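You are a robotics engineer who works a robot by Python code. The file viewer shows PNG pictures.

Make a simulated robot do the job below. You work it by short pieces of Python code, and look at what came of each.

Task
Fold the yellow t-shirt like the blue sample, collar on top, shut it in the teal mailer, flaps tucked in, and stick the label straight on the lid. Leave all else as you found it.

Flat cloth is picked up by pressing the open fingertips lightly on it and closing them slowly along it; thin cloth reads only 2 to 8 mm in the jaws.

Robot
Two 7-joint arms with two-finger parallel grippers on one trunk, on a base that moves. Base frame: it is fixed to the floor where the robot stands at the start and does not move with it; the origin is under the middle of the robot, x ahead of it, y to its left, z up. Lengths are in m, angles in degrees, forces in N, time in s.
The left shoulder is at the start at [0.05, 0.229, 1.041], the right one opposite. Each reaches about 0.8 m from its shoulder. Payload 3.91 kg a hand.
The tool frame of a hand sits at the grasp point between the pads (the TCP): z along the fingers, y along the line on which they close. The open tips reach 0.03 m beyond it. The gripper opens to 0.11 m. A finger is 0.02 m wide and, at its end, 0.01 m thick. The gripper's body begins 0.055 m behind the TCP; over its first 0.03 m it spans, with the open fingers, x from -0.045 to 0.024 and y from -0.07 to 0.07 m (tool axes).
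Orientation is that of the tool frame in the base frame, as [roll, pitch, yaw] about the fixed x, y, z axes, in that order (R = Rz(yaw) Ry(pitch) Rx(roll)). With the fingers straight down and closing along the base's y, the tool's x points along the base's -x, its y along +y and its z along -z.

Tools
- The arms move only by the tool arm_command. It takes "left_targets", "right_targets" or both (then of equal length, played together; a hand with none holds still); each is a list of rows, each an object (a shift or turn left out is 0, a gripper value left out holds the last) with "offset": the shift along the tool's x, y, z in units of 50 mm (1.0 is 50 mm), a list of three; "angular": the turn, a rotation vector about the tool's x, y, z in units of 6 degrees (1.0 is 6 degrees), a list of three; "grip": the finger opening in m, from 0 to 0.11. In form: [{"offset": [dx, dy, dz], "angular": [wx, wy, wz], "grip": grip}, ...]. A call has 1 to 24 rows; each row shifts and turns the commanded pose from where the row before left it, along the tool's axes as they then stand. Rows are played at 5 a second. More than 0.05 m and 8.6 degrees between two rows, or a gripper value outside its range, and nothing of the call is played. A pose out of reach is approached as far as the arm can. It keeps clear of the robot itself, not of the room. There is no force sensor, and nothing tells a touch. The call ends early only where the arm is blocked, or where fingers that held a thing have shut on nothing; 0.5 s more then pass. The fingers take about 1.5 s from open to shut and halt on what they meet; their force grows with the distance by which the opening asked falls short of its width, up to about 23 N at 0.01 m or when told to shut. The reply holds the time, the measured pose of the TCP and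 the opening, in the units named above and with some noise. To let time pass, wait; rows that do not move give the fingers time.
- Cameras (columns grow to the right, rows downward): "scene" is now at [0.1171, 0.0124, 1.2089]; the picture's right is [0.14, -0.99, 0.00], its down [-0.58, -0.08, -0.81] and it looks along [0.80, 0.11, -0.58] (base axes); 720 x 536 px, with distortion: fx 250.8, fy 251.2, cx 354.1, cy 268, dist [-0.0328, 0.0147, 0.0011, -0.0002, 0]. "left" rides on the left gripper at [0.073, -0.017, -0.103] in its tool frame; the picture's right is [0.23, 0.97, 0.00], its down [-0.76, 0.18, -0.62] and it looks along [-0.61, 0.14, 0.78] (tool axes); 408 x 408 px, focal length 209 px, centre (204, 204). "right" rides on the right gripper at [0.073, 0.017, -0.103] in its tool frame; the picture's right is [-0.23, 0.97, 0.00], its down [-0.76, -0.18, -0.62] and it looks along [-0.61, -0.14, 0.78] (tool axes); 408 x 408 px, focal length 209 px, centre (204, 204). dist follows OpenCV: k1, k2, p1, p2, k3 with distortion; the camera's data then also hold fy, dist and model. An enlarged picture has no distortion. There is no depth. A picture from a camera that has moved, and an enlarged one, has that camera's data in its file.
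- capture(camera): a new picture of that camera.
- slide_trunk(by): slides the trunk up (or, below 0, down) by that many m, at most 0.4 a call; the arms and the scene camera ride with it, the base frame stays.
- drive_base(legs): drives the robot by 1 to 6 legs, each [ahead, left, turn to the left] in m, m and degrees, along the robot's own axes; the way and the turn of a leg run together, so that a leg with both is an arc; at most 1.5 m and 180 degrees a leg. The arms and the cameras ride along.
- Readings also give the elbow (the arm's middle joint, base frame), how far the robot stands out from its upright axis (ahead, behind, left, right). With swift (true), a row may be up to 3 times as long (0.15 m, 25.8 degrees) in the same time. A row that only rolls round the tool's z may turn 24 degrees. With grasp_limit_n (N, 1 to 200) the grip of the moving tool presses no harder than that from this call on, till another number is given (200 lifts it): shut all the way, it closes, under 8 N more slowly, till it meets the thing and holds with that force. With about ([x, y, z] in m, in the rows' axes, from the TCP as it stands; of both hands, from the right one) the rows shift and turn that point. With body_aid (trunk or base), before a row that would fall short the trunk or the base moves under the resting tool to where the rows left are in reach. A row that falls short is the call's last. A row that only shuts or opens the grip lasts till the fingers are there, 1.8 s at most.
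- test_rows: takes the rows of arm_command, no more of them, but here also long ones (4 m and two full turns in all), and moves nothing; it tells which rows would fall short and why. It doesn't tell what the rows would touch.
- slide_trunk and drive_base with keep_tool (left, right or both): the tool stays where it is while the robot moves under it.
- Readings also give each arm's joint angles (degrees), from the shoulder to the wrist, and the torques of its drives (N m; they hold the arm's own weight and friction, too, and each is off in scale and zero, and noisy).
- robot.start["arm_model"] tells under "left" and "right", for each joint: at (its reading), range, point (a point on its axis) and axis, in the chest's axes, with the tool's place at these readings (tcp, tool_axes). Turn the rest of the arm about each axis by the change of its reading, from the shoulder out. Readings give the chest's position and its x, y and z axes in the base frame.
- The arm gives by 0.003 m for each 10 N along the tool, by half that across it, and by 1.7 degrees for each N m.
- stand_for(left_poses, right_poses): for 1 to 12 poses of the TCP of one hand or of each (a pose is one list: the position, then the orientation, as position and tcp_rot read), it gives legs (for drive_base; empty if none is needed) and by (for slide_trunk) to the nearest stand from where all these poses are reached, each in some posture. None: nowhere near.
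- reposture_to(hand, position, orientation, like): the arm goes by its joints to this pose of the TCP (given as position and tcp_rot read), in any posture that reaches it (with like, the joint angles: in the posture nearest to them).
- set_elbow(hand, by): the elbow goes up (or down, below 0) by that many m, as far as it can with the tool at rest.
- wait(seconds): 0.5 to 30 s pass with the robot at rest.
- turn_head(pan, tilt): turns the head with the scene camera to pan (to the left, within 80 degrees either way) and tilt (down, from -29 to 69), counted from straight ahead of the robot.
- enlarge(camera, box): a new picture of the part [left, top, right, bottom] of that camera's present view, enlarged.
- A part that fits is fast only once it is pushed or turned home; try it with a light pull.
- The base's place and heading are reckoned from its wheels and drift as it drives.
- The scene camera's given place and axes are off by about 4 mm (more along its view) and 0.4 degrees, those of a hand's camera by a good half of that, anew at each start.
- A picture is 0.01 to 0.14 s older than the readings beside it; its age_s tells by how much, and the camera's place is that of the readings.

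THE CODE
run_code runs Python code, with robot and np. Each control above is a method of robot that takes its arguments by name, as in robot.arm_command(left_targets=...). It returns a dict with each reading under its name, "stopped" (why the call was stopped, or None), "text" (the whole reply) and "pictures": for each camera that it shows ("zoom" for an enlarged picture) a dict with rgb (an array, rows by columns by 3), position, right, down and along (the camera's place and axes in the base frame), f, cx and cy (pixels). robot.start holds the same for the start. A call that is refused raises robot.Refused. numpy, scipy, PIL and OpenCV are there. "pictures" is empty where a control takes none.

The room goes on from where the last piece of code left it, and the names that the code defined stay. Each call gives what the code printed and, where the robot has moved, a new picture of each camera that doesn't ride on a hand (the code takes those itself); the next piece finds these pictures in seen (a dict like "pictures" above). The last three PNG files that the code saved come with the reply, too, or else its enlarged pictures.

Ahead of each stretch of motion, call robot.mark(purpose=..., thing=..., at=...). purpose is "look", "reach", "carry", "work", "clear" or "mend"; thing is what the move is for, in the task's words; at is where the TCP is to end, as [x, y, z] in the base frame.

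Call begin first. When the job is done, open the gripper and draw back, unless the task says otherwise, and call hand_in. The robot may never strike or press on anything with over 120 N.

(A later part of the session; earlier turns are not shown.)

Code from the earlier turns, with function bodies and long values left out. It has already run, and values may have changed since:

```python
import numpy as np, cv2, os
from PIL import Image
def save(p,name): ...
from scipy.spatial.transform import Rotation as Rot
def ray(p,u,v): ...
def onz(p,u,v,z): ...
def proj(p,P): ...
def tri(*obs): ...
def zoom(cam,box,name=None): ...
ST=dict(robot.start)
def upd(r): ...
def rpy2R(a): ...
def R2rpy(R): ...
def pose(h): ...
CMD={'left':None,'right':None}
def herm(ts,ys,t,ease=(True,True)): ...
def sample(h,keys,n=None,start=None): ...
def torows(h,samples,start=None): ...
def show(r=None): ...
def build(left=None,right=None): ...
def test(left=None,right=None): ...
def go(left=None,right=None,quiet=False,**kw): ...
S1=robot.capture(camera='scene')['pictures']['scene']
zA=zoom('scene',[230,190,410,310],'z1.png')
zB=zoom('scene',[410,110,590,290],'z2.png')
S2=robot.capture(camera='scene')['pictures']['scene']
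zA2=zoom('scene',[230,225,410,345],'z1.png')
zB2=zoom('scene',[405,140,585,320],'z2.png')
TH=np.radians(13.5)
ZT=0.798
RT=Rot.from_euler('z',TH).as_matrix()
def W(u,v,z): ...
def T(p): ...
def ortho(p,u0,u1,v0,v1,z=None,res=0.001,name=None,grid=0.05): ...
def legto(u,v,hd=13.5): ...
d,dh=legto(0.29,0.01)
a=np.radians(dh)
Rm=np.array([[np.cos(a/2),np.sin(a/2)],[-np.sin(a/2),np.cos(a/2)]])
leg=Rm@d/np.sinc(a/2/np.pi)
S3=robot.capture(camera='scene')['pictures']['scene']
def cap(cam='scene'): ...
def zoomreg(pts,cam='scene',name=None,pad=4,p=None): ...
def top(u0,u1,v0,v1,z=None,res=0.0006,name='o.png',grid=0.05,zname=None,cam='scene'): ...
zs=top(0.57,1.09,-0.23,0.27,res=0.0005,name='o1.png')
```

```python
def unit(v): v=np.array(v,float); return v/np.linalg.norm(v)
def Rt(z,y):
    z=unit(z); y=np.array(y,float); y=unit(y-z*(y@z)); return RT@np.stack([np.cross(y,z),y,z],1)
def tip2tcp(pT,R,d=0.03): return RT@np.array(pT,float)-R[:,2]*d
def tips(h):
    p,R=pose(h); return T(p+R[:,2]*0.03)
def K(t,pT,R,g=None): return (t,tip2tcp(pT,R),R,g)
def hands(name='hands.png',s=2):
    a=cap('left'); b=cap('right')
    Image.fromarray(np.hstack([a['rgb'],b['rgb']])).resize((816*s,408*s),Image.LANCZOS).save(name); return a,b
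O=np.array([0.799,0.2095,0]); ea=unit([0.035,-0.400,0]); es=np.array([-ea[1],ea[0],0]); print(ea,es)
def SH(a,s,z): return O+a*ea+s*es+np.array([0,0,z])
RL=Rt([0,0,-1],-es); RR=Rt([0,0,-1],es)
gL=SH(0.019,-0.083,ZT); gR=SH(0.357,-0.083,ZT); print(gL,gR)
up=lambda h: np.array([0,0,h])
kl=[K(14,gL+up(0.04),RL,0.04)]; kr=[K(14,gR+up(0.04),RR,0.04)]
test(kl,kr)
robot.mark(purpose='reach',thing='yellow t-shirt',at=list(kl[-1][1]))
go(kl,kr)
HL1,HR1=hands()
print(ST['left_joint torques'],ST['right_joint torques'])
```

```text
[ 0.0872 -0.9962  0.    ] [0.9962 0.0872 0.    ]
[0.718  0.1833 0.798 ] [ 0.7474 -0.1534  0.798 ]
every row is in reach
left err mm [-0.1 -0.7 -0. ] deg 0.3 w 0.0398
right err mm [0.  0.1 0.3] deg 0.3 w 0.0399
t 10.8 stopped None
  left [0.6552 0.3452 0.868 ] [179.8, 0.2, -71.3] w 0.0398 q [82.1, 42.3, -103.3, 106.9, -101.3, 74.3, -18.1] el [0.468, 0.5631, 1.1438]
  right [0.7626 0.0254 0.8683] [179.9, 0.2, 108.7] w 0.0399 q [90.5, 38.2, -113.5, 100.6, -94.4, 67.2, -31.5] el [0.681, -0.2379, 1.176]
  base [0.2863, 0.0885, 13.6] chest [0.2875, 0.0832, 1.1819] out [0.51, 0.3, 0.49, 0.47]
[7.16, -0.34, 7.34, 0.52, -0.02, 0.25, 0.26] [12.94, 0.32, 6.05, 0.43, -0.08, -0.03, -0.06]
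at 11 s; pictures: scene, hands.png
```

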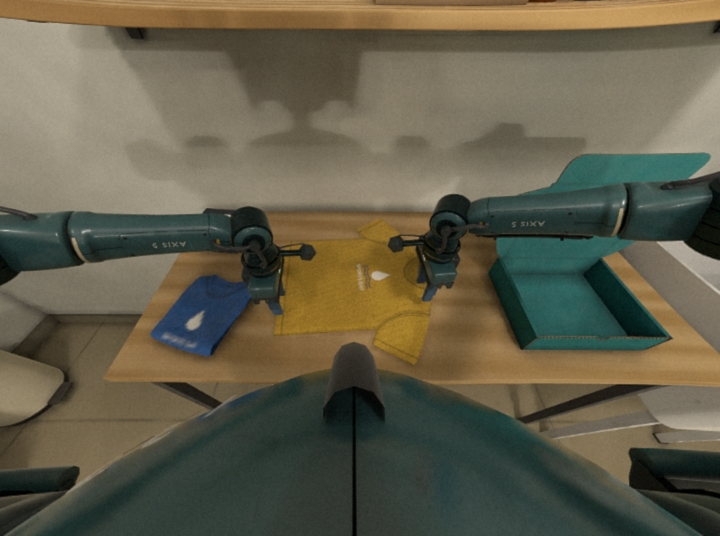

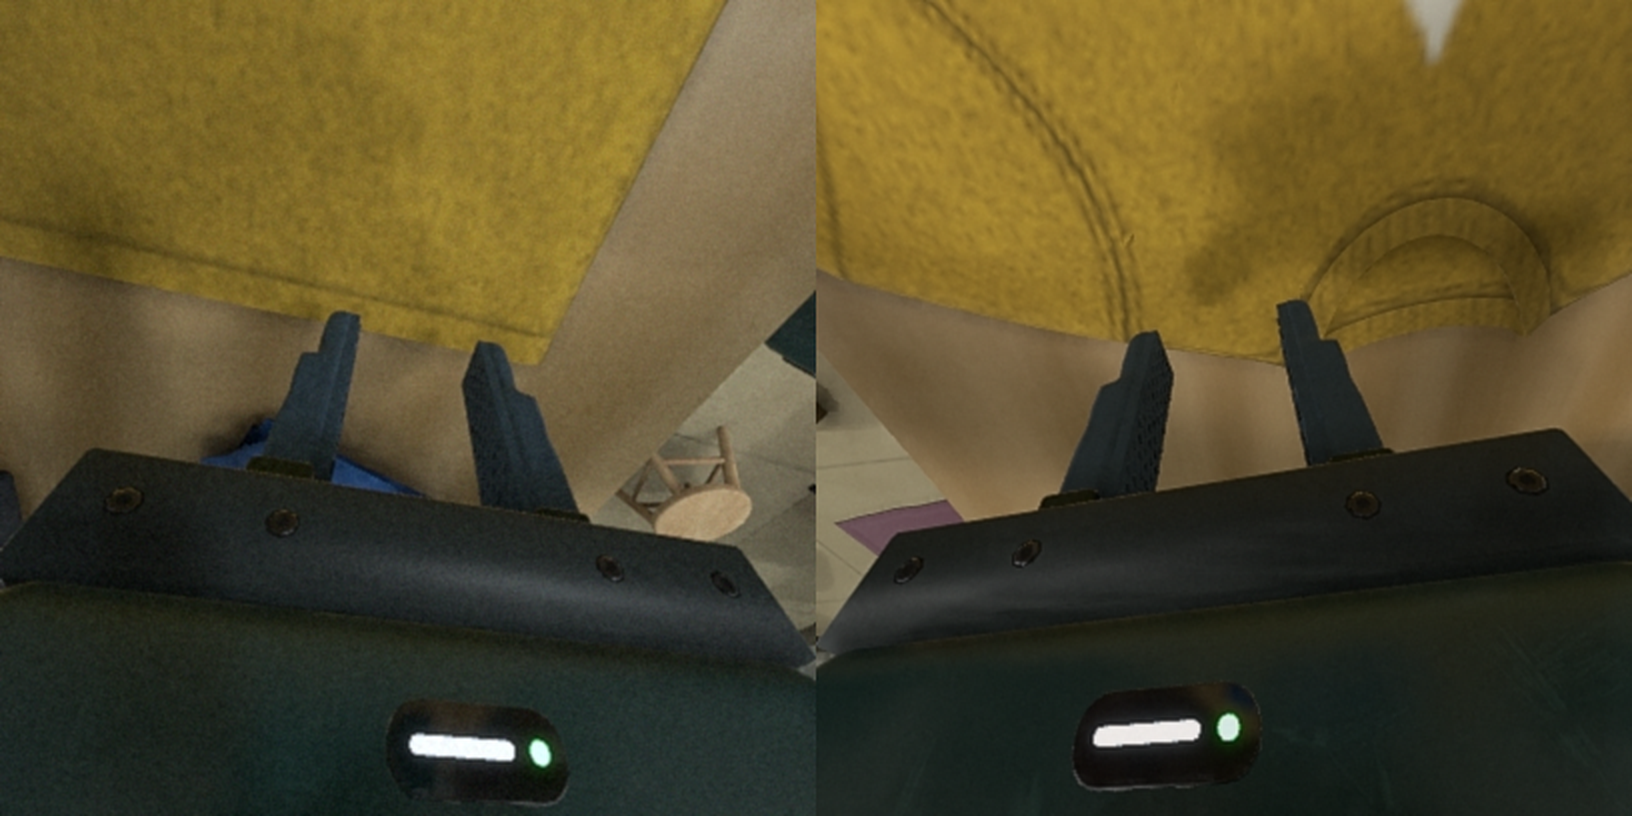

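```python
AM=robot.start['arm_model']
def fk(h,q,chest=None):
    m=AM[h]; Rr=np.eye(3); t=np.zeros(3); pts=[];axs=[]
    for i in range(7):
        p=Rr@np.array(m['point'][i])+t; a=Rr@np.array(m['axis'][i]); pts.append(p);axs.append(a)
        Q=Rot.from_rotvec(unit(a)*np.radians(q[i]-m['at'][i])).as_matrix(); Rr=Q@Rr; t=Q@(t-p)+p
    tcp=Rr@np.array(m['tcp'])+t; R=Rr@np.array(m['tool_axes']).T
    C=np.array(ST['chest axes']).T; c=np.array(ST['chest position'])
    if chest is not None: c,C=chest
    return C@tcp+c,C@R,np.array(pts)@C.T+c,np.array(axs)@C.T
def jac(h):
    p,R,pts,axs=fk(h,ST[h+'_joint angles']); return np.cross(axs,p-pts).T
for h in('left','right'):
    p,R,_,_=fk(h,ST[h+'_joint angles']); print(p-pose(h)[0],np.degrees(Rot.from_matrix(R.T@pose(h)[1]).magnitude())); print(jac(h)[2])
def fromo(u,v,p=None,z=None):
    z=ZT+0.003 if z is None else z
    return (p,)+tuple(proj(p,W(u,v,z))[0])
X,e=tri((HL1,270.5,182.5),fromo(0.649,0.196,zs)); print('hem',T(X),e, T(onz(HL1,270.5,182.5,ZT+.003)))
X,e=tri((HR1,309,34),fromo(0.8255,-0.081,zs)); print('drop',T(X),e,T(onz(HR1,309,34,ZT+.003)))
X,e=tri((HR1,(1530-816)/2,168),fromo(0.883,-0.186,zs)); print('collar',T(X),e)
ortho(HL1,0.62,0.82,0.08,0.26,ZT+.003,0.0004,'o1.png',0.02); ortho(HR1,0.62,0.92,-0.22,-0.04,ZT+.003,0.0004,'o2.png',0.02)
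tq0={h:np.array(ST[h+'_joint torques']) for h in('left','right')}
```

```text
[ 0.0002  0.0004 -0.0001] 0.13825830188686025
[ 0.3698 -0.0085  0.2941  0.0513  0.0003  0.0007 -0.    ]
[ 0.0006 -0.0003  0.0001] 0.19213430359495925
[ 0.3982  0.0005  0.2928  0.0116 -0.0009  0.0002 -0.    ]
hem [0.6483 0.1947 0.8019] [0.0009802811635343238, 0.0009802811635344813] [0.6479 0.1941 0.801 ]
drop [ 0.8275 -0.0841  0.7973] [0.0026279988532941978, 0.0026279988532942095] [ 0.8251 -0.0864  0.801 ]
collar [ 0.8752 -0.1828  0.8122] [0.0017844218370296986, 0.0017844218370295752]
at 11 s; pictures: o1.png, o2.png
```

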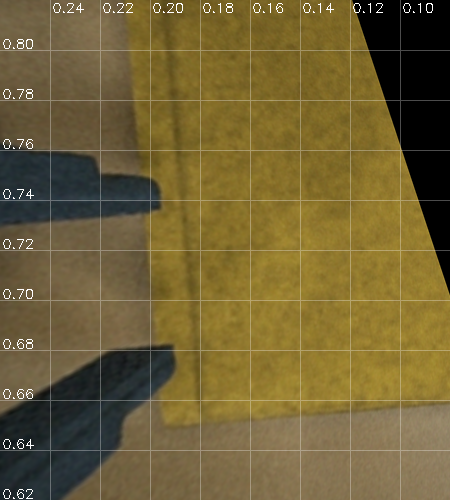

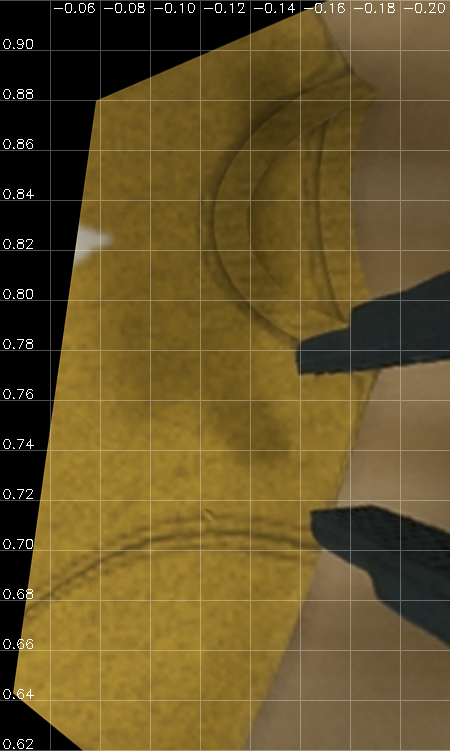

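```python
gR=gR+np.array([0,-0.003,0])
kl=[K(4,gL+up(0.001),RL)]; kr=[K(4,gR+up(0.001),RR)]
robot.mark(purpose='reach',thing='yellow t-shirt',at=list(kl[-1][1]))
go(kl,kr,quiet=True)
def dtq():
    for h in('left','right'): print(h,tips(h),np.round(np.array(ST[h+'_joint torques'])-tq0[h],2))
dtq()
HL2,HR2=hands()
```

```text
left err mm [ 0.1 -0.2  5.9] deg 0.3 w 0.0398
right err mm [-0.1  0.4  1.2] deg 0.5 w 0.0399
left [0.7182 0.1831 0.8049] [-2.51 -0.78 -4.2  -0.94 -0.31 -0.78  0.  ]
right [ 0.7474 -0.1558  0.8002] [-2.39 -0.77 -1.27 -0.28  0.19  0.12  0.01]
at 12 s; pictures: scene, hands.png
```

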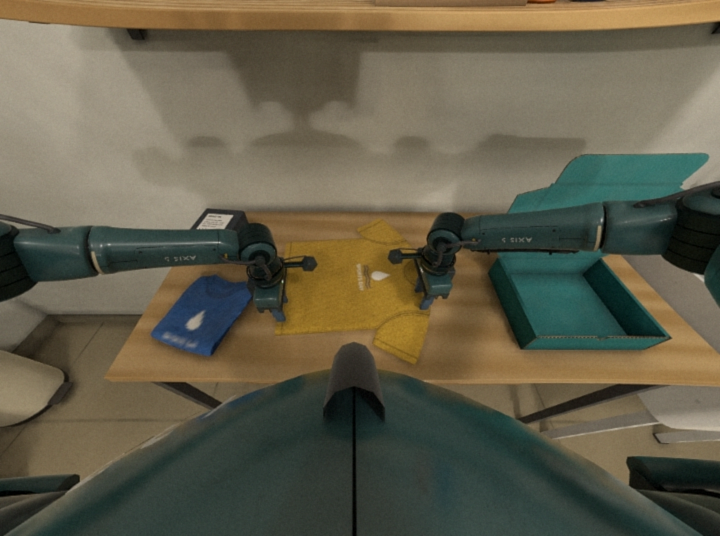

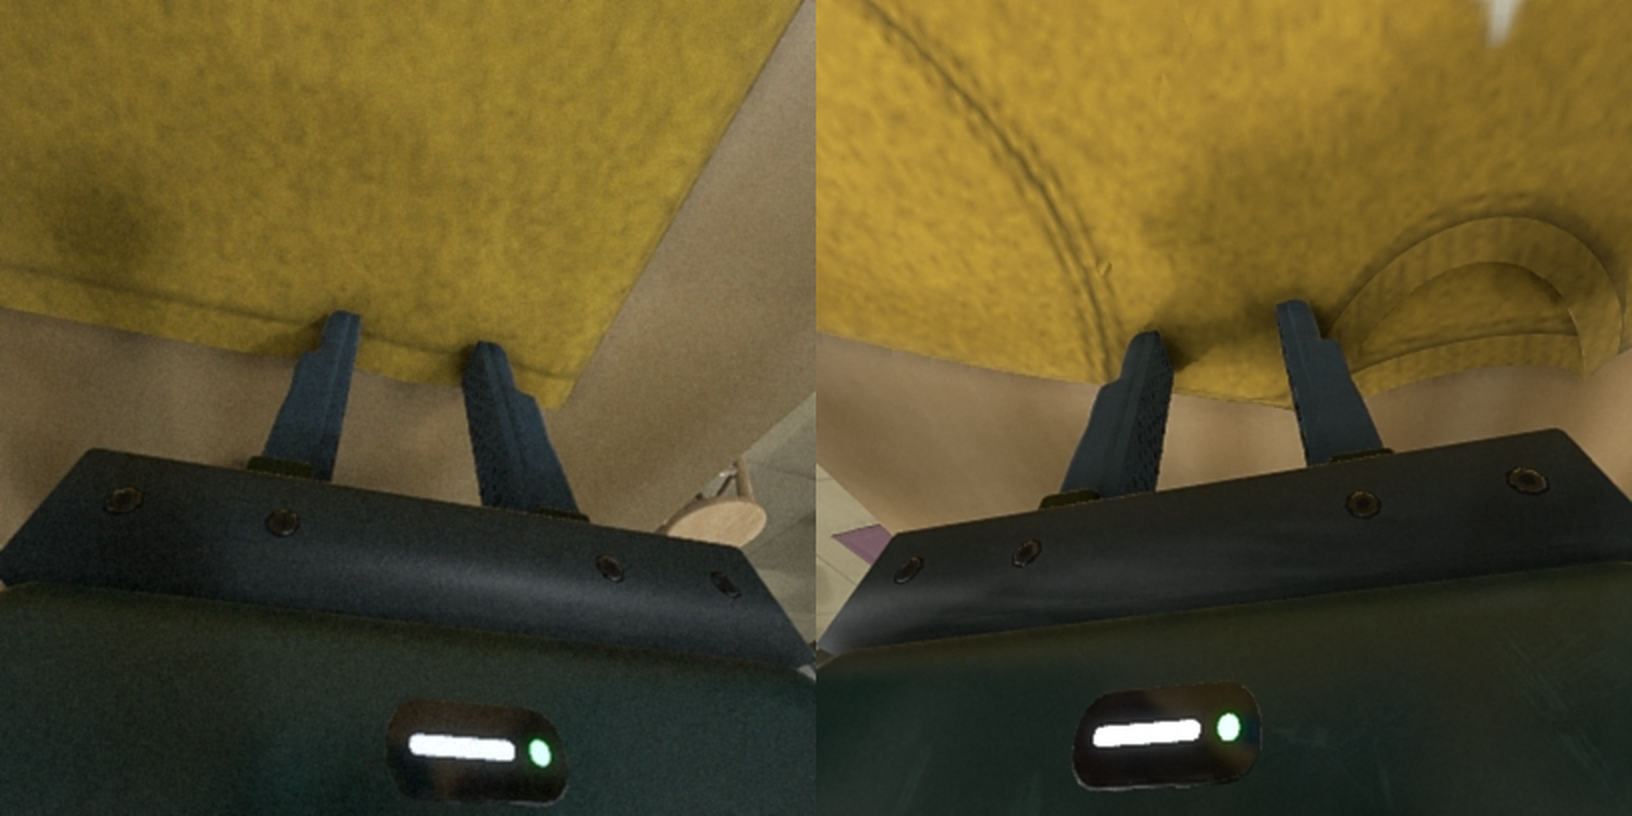

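```python
robot.mark(purpose='work',thing='yellow t-shirt',at=list(pose('left')[0]))
upd(robot.arm_command(left_targets=[{'offset':[0,0,-0.06]}],right_targets=[{'offset':[0,0,0.02]}]))
dtq()
```

```text
left [0.7181 0.1831 0.8051] [-1.6   0.7  -2.38 -0.6  -0.22 -0.67  0.02]
right [ 0.7475 -0.1558  0.8002] [-1.83 -0.33 -1.54  0.    0.11 -0.04  0.07]
at 13 s; pictures: scene
```

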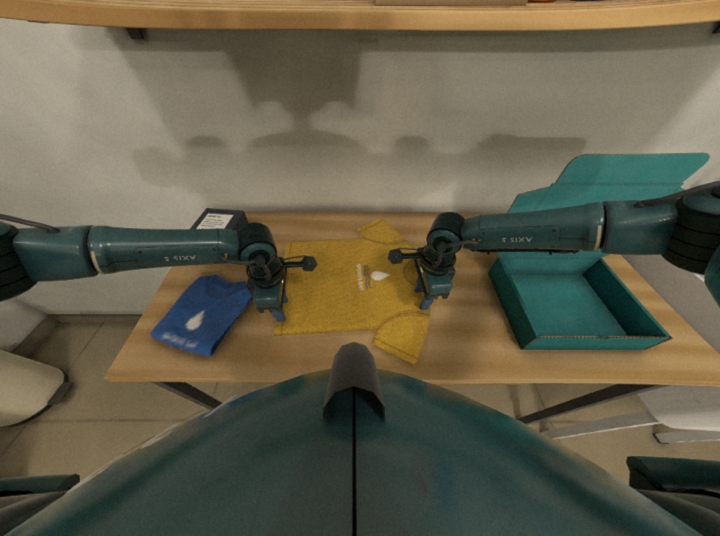

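```python
CMD['left']=(CMD['left'][0]+up(0.003),CMD['left'][1]); CMD['right']=(CMD['right'][0]-up(0.001),CMD['right'][1])
def start(h):
    p,R=pose(h)
    if CMD[h] is None: return p,R
    return CMD[h]
def build(left=None,right=None):
    n=int(max([k[-1][0] for k in(left,right) if k]))
    a={};S={}
    for h,k in(('left',left),('right',right)):
        if k:
            st=start(h); S[h]=sample(h,k,n,st); a[h+'_targets']=torows(h,S[h],st)
            mo=max(np.linalg.norm(r['offset']) for r in a[h+'_targets']); ma=max(np.linalg.norm(r['angular']) for r in a[h+'_targets'])
            if mo>1 or ma>1.43: print('TOO FAST',h,mo,ma)
    return a,S
def pinch(hs,w0,step=0.006):
    gs=list(np.arange(w0-step,0.013,-step))+[0.0]
    rows=[{'grip':float(g)} for g in gs]
    r=upd(robot.arm_command(**{h+'_targets':rows for h in hs})); print('widths',ST['left_width'],ST['right_width'],r['stopped'])
pinch(['left','right'],0.04)
dtq(); HL3,HR3=hands()
```

```text
widths 0.0064 0.0081 None
left [0.7185 0.1832 0.8052] [-1.22  1.19 -2.64 -0.66 -0.2  -0.16  0.  ]
right [ 0.748  -0.1555  0.8003] [-2.05  0.18 -1.69 -0.45 -0.07  0.17  0.04]
at 20 s; pictures: scene, hands.png
```

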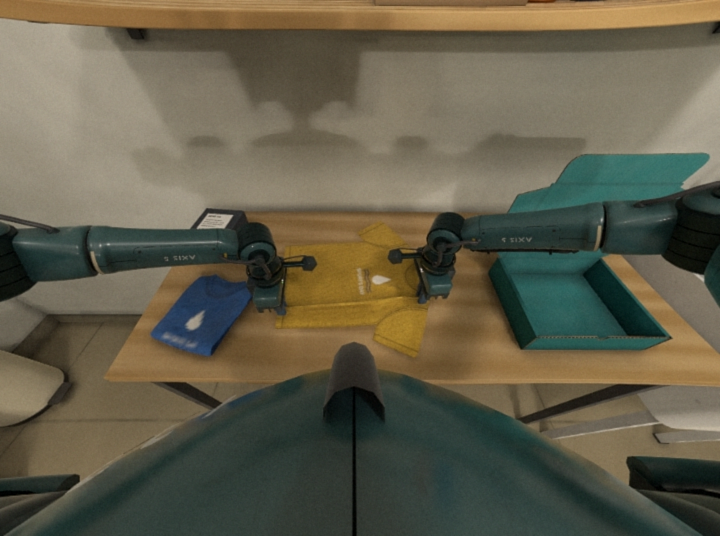

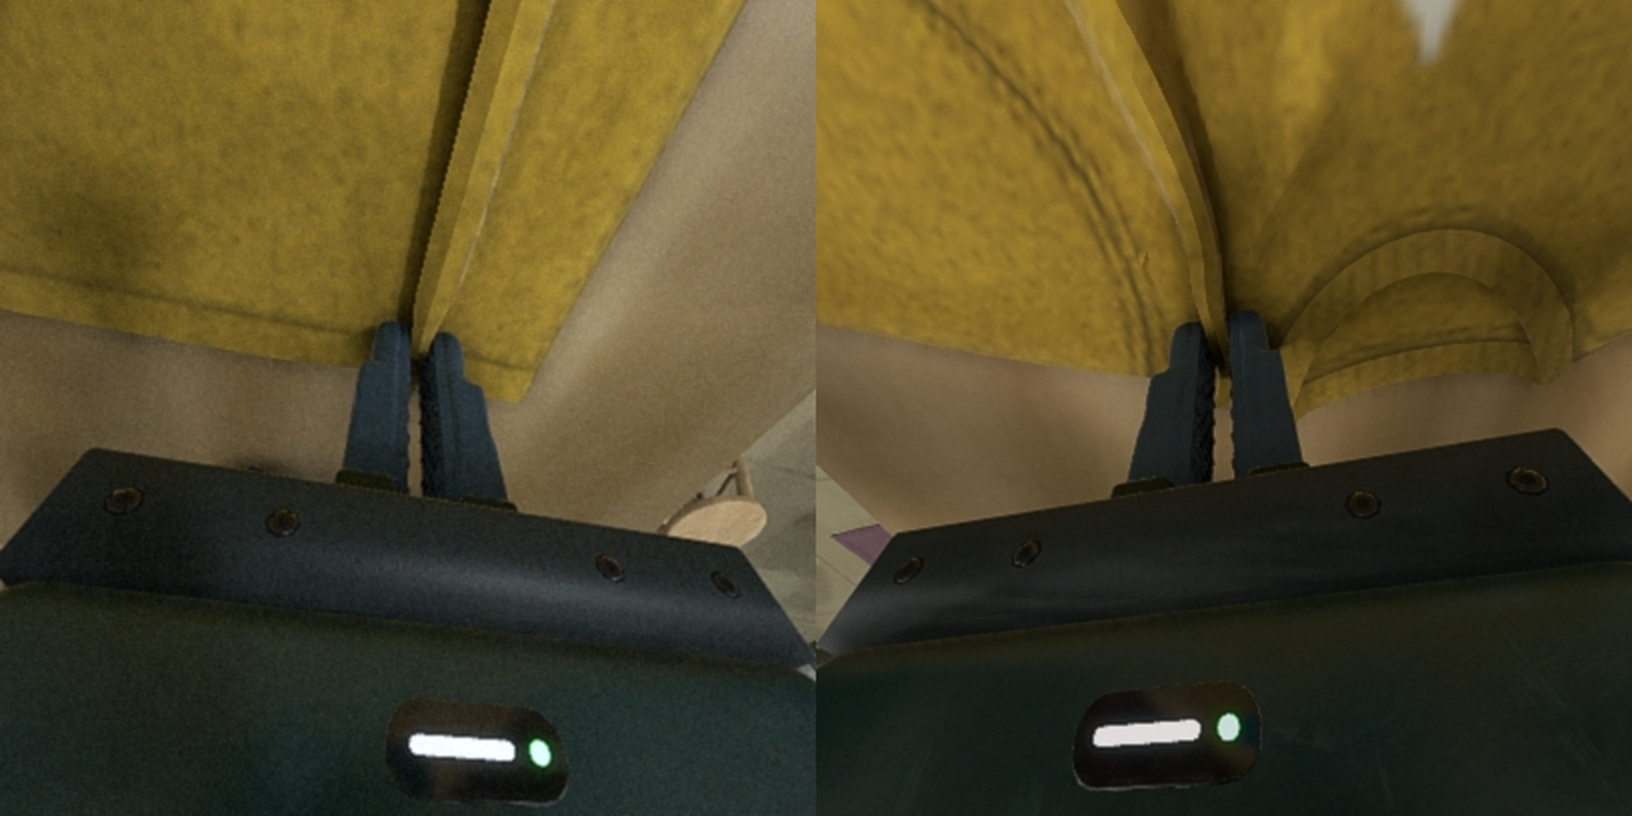

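```python
DZ={'left':0.005,'right':0.0}
D=np.linalg.norm((tips('left')-tips('right'))[:2])+0.002; print(D)
RL0=Rt([0,0,-1],[-1,0,0]); RR0=Rt([0,0,-1],[1,0,0])
mid=(gL+gR)/2
def pair(t,u,v,h,ang,lean=0,g=None,D_=None):
    d=D if D_ is None else D_
    a=np.radians(ang); ev=np.array([-np.sin(a),np.cos(a),0]); eu=np.array([np.cos(a),np.sin(a),0]); ln=np.radians(lean)
    z=-np.cos(ln)*np.array([0,0,1.])-np.sin(ln)*eu
    c=np.array([u,v,0.800+h])
    return K(t,c+ev*d/2+up(DZ['left']),Rt(z,-eu),g),K(t,c-ev*d/2,Rt(z,eu),g)
ks=[pair(6,mid[0],mid[1],0.10,5),pair(13,0.66,0.015,0.24,2.5),pair(21,0.58,0.015,0.33,0)]
kl=[k[0] for k in ks]; kr=[k[1] for k in ks]
test(kl,kr)
robot.mark(purpose='work',thing='yellow t-shirt',at=list(kl[-1][1]))
go(kl,kr)
HL4,HR4=hands()
```

```text
0.34201012831475125
every row is in reach
left err mm [-1.1  1.6 -0.6] deg 0.2 w 0.0035
right err mm [ 0.9 -0.6  0.1] deg 0.5 w 0.0034
t 24.6 stopped None
  left [0.5195 0.3179 1.1644] [-179.9, -0.2, -76.5] w 0.0035 q [116.1, 51.6, -78.2, 130.1, -56.1, 102.7, -6.1] el [0.4062, 0.5859, 1.2769]
  right [ 0.6013 -0.0169  1.1601] [-179.8, -0.4, 103.3] w 0.0034 q [127.3, 52.4, -91.3, 130.5, -54.0, 96.0, -9.6] el [0.6051, -0.3151, 1.3052]
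  base [0.2863, 0.0885, 13.6] chest [0.2877, 0.0834, 1.1814] out [0.34, 0.3, 0.52, 0.52]
at 25 s; pictures: scene, hands.png
```

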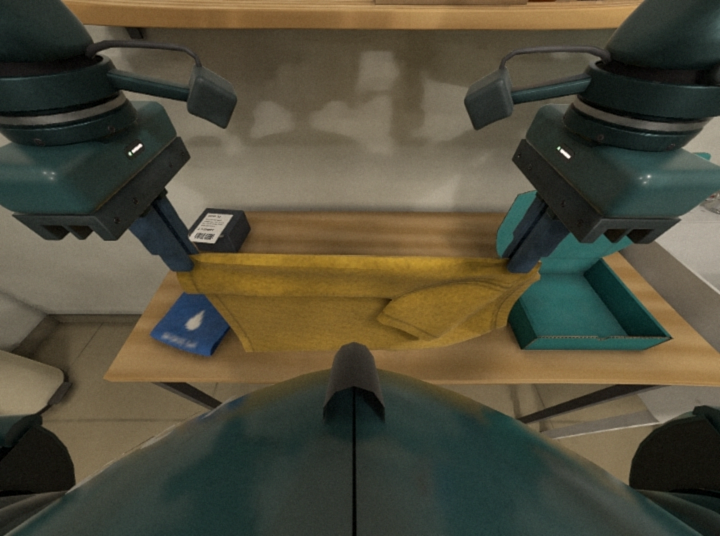

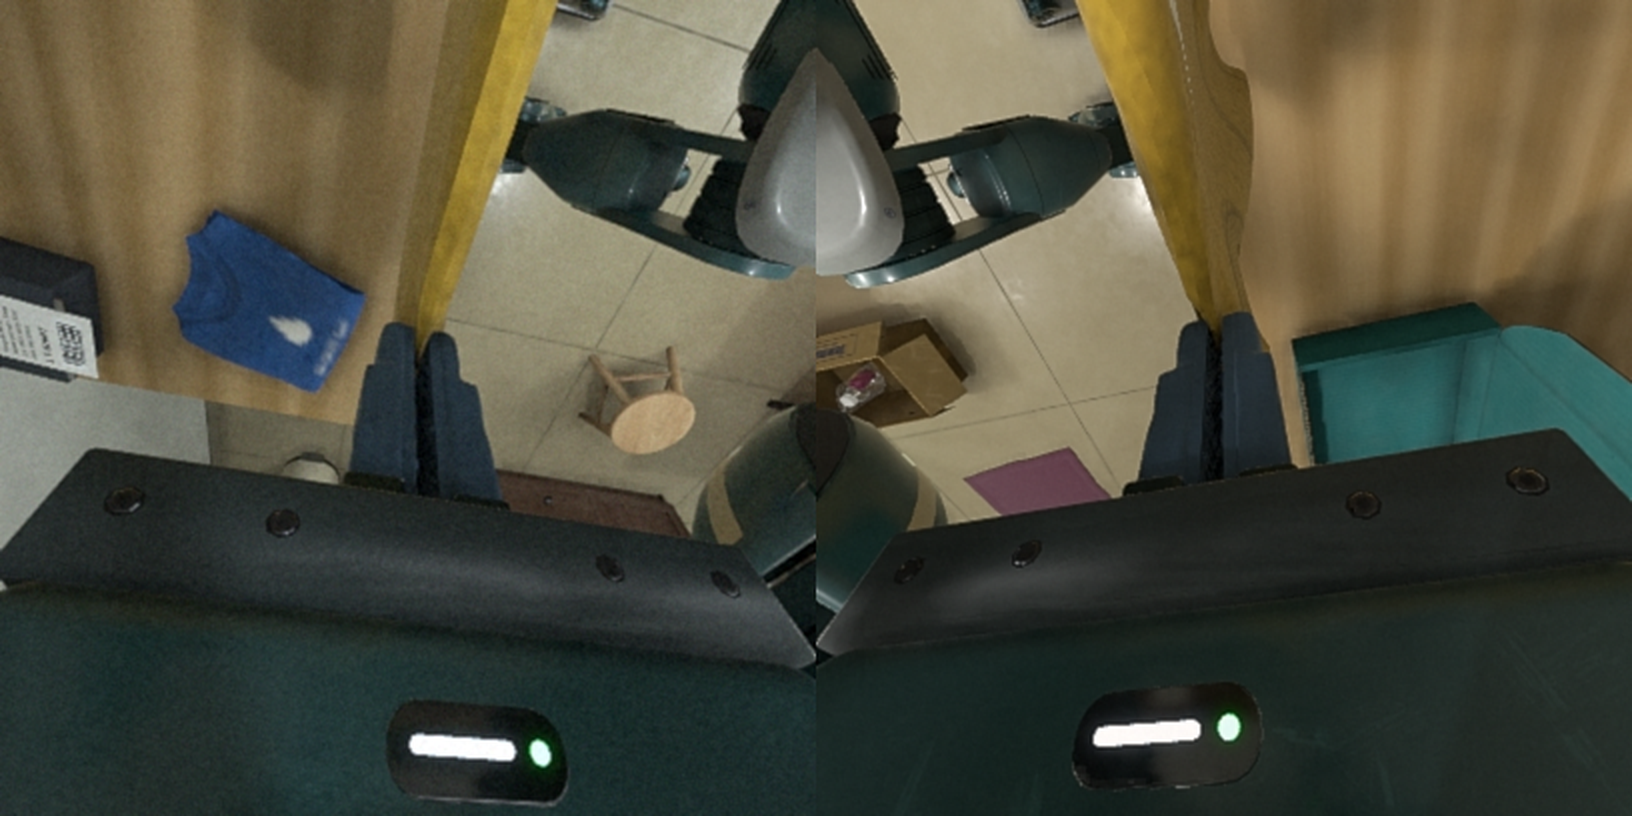

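```python
ks=[pair(3,0.60,0.015,0.30,0),pair(12,0.755,0.015,0.145,0),pair(19,0.86,0.015,0.042,0,5),pair(23,0.90,0.015,0.010,0,8)]
kl=[k[0] for k in ks]; kr=[k[1] for k in ks]
r=test(kl,kr)
if 'every row' in r['text']:
    robot.mark(purpose='work',thing='yellow t-shirt',at=list(kl[-1][1]))
    go(kl,kr)
    HL4,HR4=hands()
    top(0.53,0.97,-0.25,0.27,res=0.0006,name='o1.png')
```

```text
every row is in reach
left err mm [-0.2  0.1  0.7] deg 0.6 w 0.0035
right err mm [-0.7 -0.2 -0.2] deg 0.2 w 0.0034
t 30.7 stopped None
  left [0.8356 0.392  0.8454] [172.5, -0.3, -76.5] w 0.0035 q [77.2, 7.7, -96.2, 27.2, -86.0, 82.1, -70.8] el [0.5691, 0.4112, 1.1102]
  right [0.9149 0.0592 0.8395] [-172.1, -0.2, 103.4] w 0.0034 q [78.8, 7.4, -106.0, 26.9, -76.5, 79.6, -71.0] el [0.69, -0.0751, 1.116]
  base [0.2862, 0.0885, 13.6] chest [0.2873, 0.0834, 1.1811] out [0.68, 0.3, 0.31, 0.31]
at 31 s; pictures: scene, hands.png, o1.png
```

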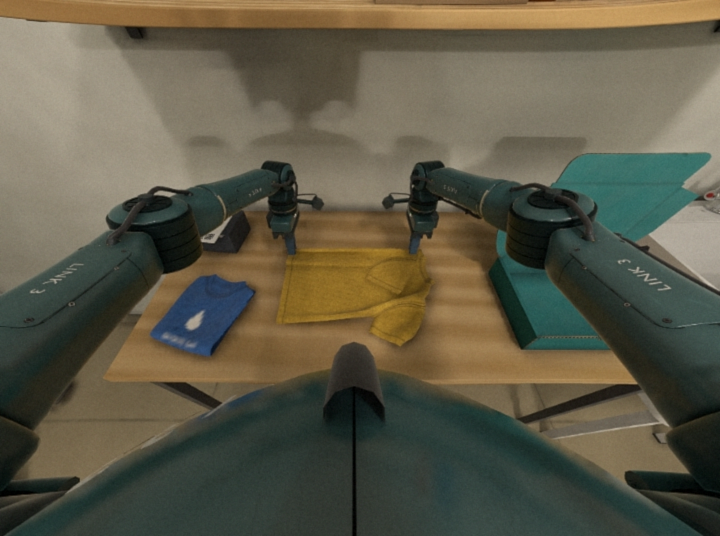

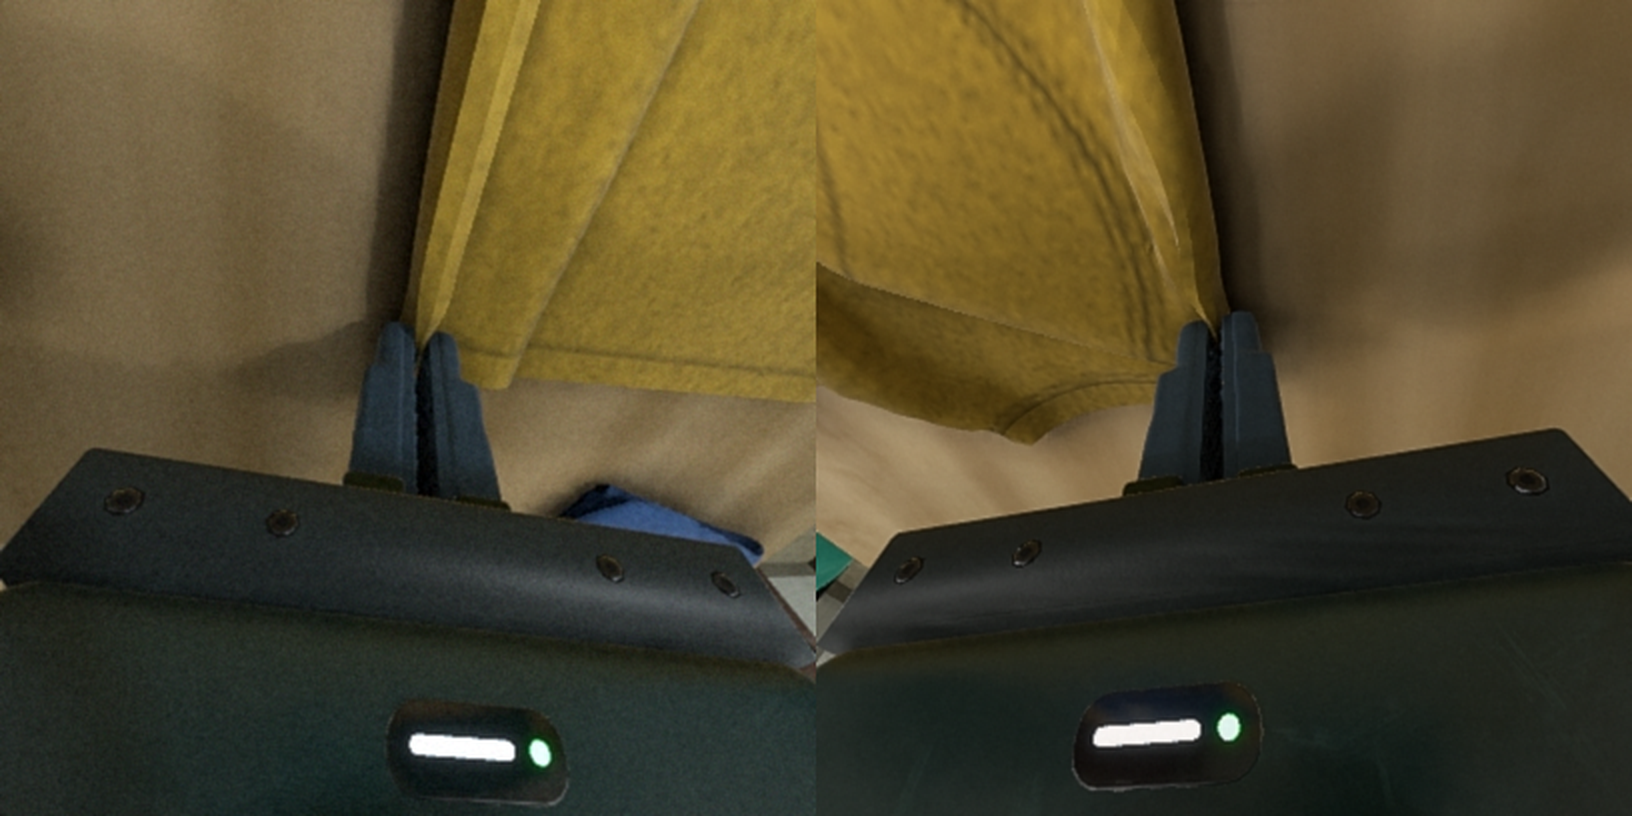

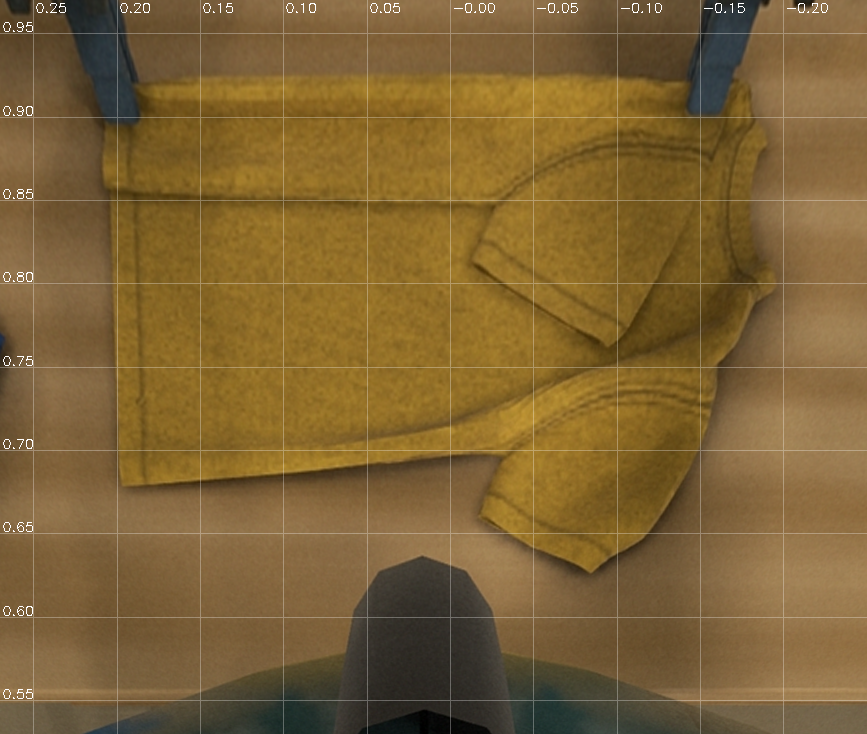

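```python
zz=zoom('scene',[340,245,445,350],'z1.png')
zoom('scene',[270,240,445,350],'z2.png')
```

```text
at 31 s; pictures: z1.png, z2.png
```

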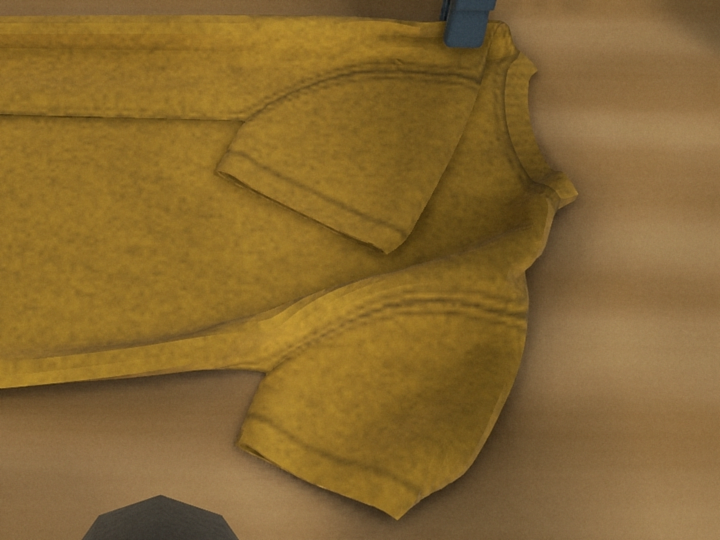

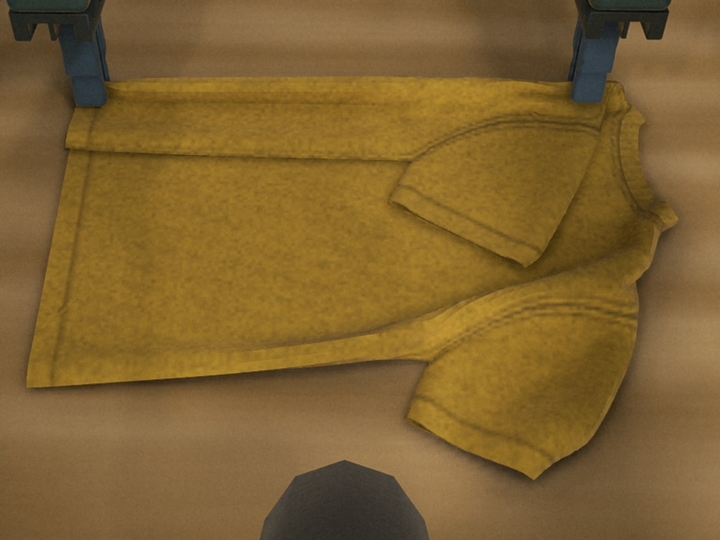

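```python
robot.mark(purpose='clear',thing='yellow t-shirt',at=list(W(0.905,0.186,0.90)))
k1=pair(3,0.906,0.015,0.012,0,6,g=0.024); k2=pair(7,0.905,0.015,0.065,0,0)
kl=[k1[0],k2[0],K(17,[0.700,0.176,0.855],RL0,0.03)]
kr=[k1[1],k2[1],K(17,[0.650,-0.085,0.86],RR0,0.03)]
go(kl,kr)
HL5,HR5=hands()
zs5=top(0.55,0.97,-0.25,0.27,res=0.0006,name='o1.png')
```

```text
left err mm [-0.3  1.  -0.3] deg 0.2 w 0.0305
right err mm [0.6 0.8 0.3] deg 0.2 w 0.0304
t 34.8 stopped None
  left [0.6393 0.3355 0.8847] [-179.8, 0.0, -76.6] w 0.0305 q [84.0, 43.4, -103.4, 112.2, -101.1, 75.5, -19.7] el [0.464, 0.5669, 1.153]
  right [0.6525 0.0699 0.8903] [180.0, -0.2, 103.4] w 0.0304 q [94.2, 31.9, -115.2, 119.3, -98.5, 68.0, -1.4] el [0.6911, -0.206, 1.1939]
  base [0.2863, 0.0885, 13.6] chest [0.2876, 0.0832, 1.1828] out [0.46, 0.3, 0.49, 0.44]
at 35 s; pictures: scene, hands.png, o1.png
```

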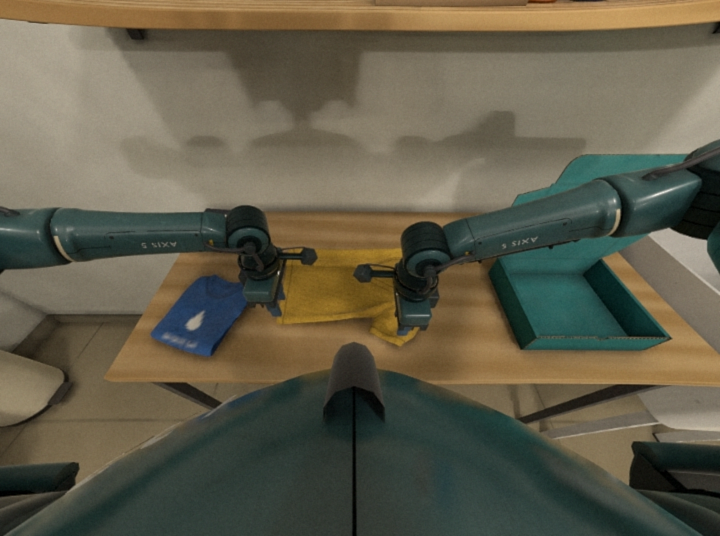

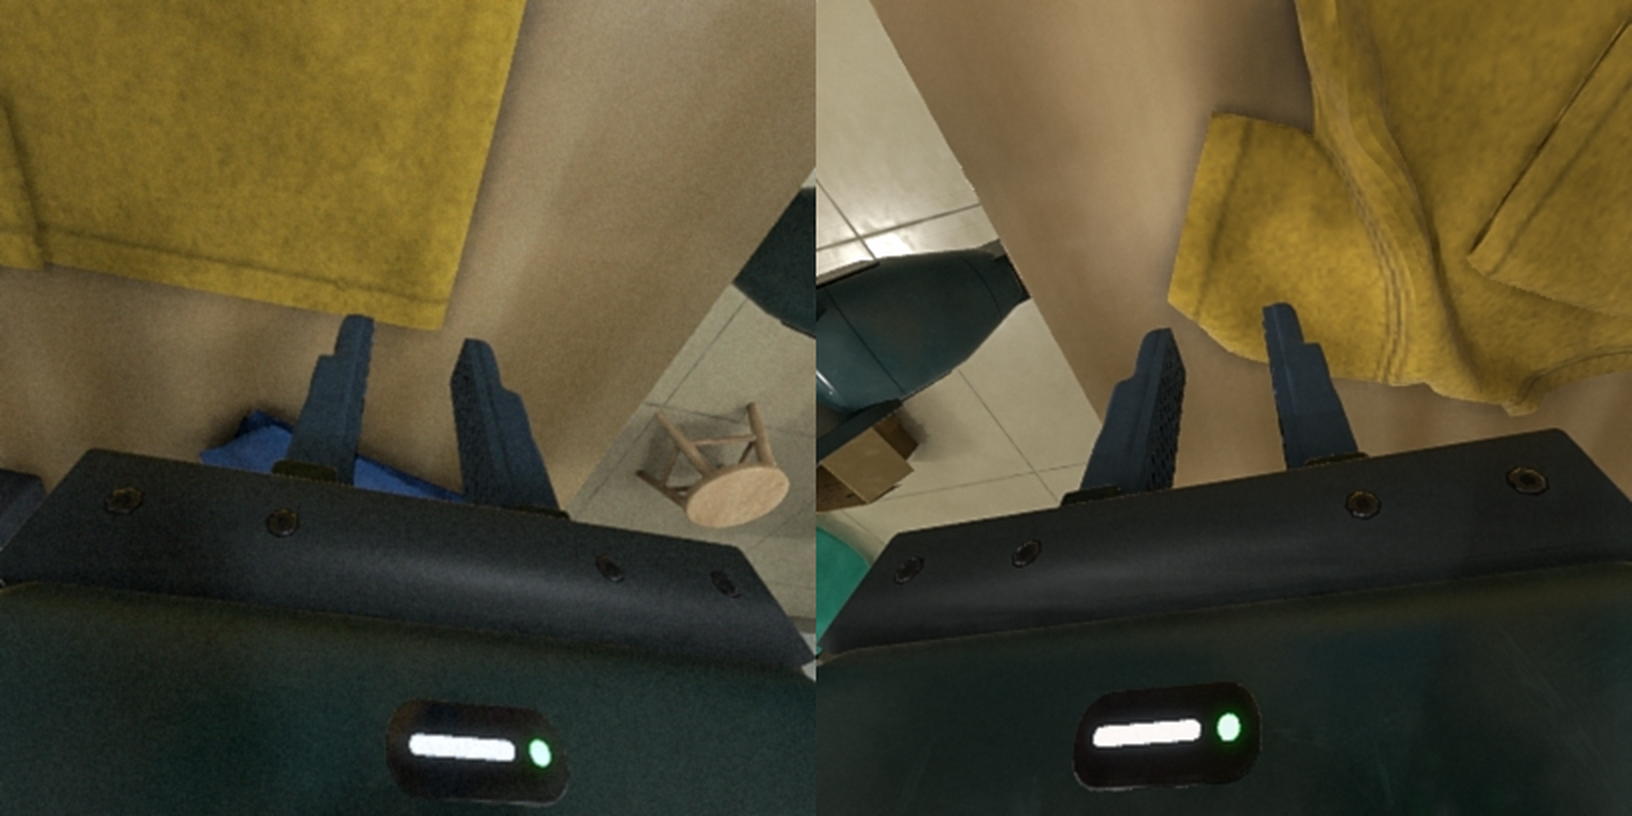

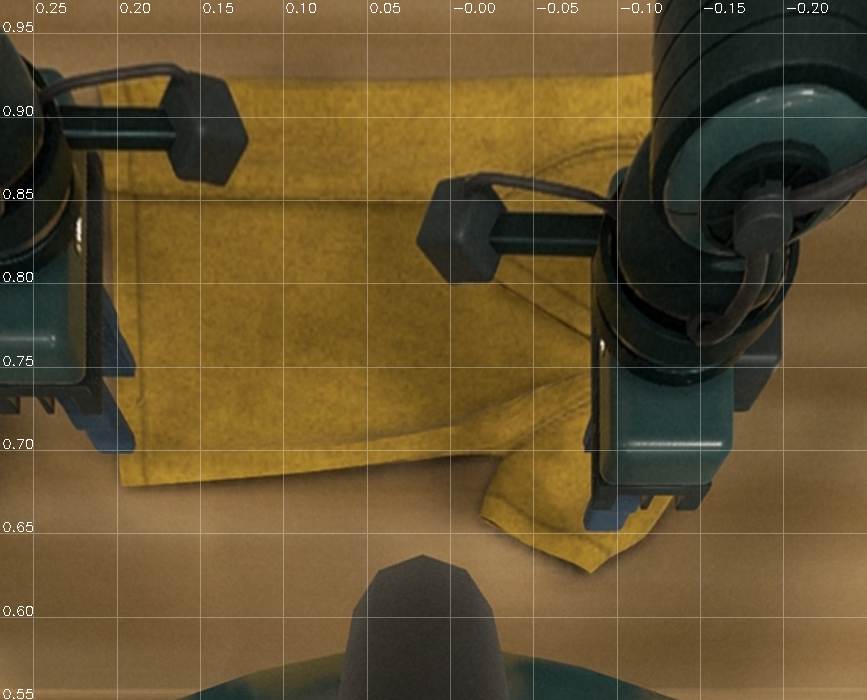

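```python
for n,a,b in [('tip',(176,150),(399,520)),('cuff',(199,57),(238,445)),('armpit',(248.5,66.5),(265,373)),('seam',(288,192),(528,320)),('collar',(353,206),(579,194)),('slv1tip',(326,131),(388,254))]:
    X,e=tri((HR5,*a),(zz,*b)); print(n,T(X),np.round(e,4))
print(T(onz(HL5,221,165,0.805)))
zoom('right',[160,40,330,210],'z1.png')
Image.open('z1.png').resize((816,816),Image.LANCZOS).save('z1.png')
```

```text
tip [ 0.6235 -0.0846  0.8076] [0.0008 0.0008]
cuff [ 0.6621 -0.0197  0.7962] [0.0016 0.0016]
armpit [ 0.6986 -0.0341  0.7959] [0.0022 0.0022]
seam [ 0.7247 -0.1577  0.8062] [0.0035 0.0035]
collar [ 0.7963 -0.1942  0.8086] [0.0026 0.0026]
slv1tip [ 0.7526 -0.0929  0.8174] [0.0022 0.0022]
[0.6803 0.1934 0.805 ]
at 35 s; pictures: z1.png
```

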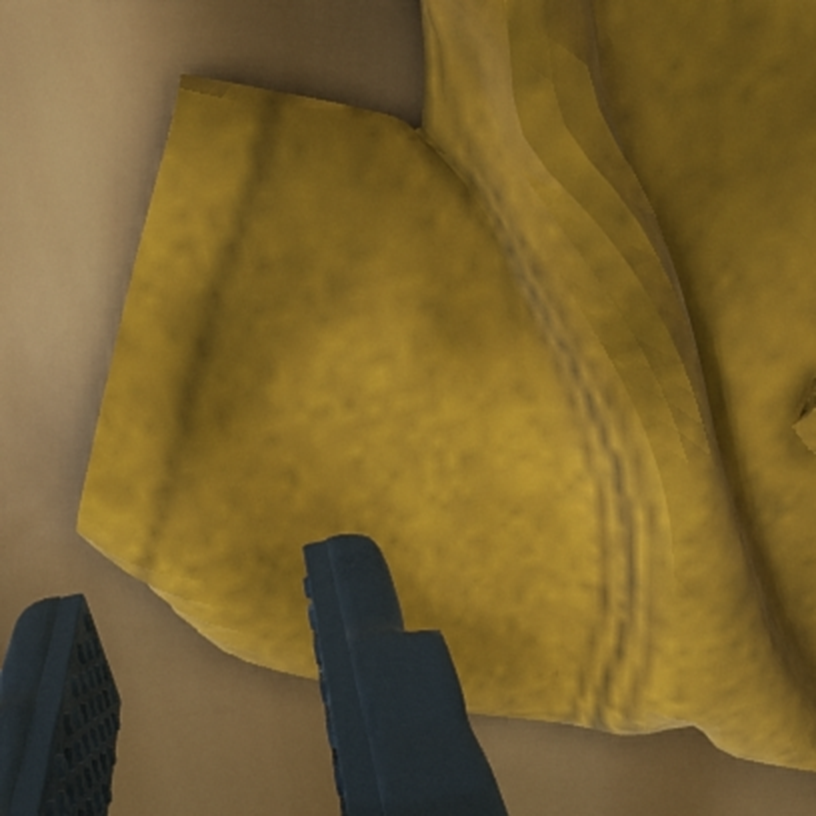

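```python
kl=[K(6,[0.702,0.177,0.8025],RL0)]; kr=[K(6,[0.657,-0.070,0.798],RR0)]
robot.mark(purpose='reach',thing='yellow t-shirt',at=list(kl[-1][1]))
go(kl,kr,quiet=True)
eL=pose('left')[0][2]-CMD['left'][0][2]; eR=pose('right')[0][2]-CMD['right'][0][2]
def closing(h,w0,shift,n=6,dz=0):
    p,R=CMD[h]; ks=[]
    for i in range(1,n+1):
        w=w0*(1-i/n); ks.append((i,p+RT@np.array(shift,float)*i/n+up(dz),R,w if w>0.0125 else 0.0))
    ks.append((n+3,ks[-1][1],R,0.0)); return ks
if 0.001<eL<0.005 and 0.001<eR<0.005:
    robot.mark(purpose='work',thing='yellow t-shirt',at=list(kl[-1][1]))
    go(closing('left',0.03,[0.012,0,0],n=5),closing('right',0.03,[0,0,0],n=5),quiet=True)
HL6,HR6=hands()
```

```text
left err mm [0.4 0.5 2.5] deg 0.3 w 0.0304
right err mm [-0.3  0.3  3.2] deg 0.1 w 0.0304
left err mm [-0.7 -0.5  2.6] deg 0.2 w 0.0024
right err mm [-0.7  1.5  3.2] deg 0.3 w 0.0028
at 38 s; pictures: scene, hands.png
```

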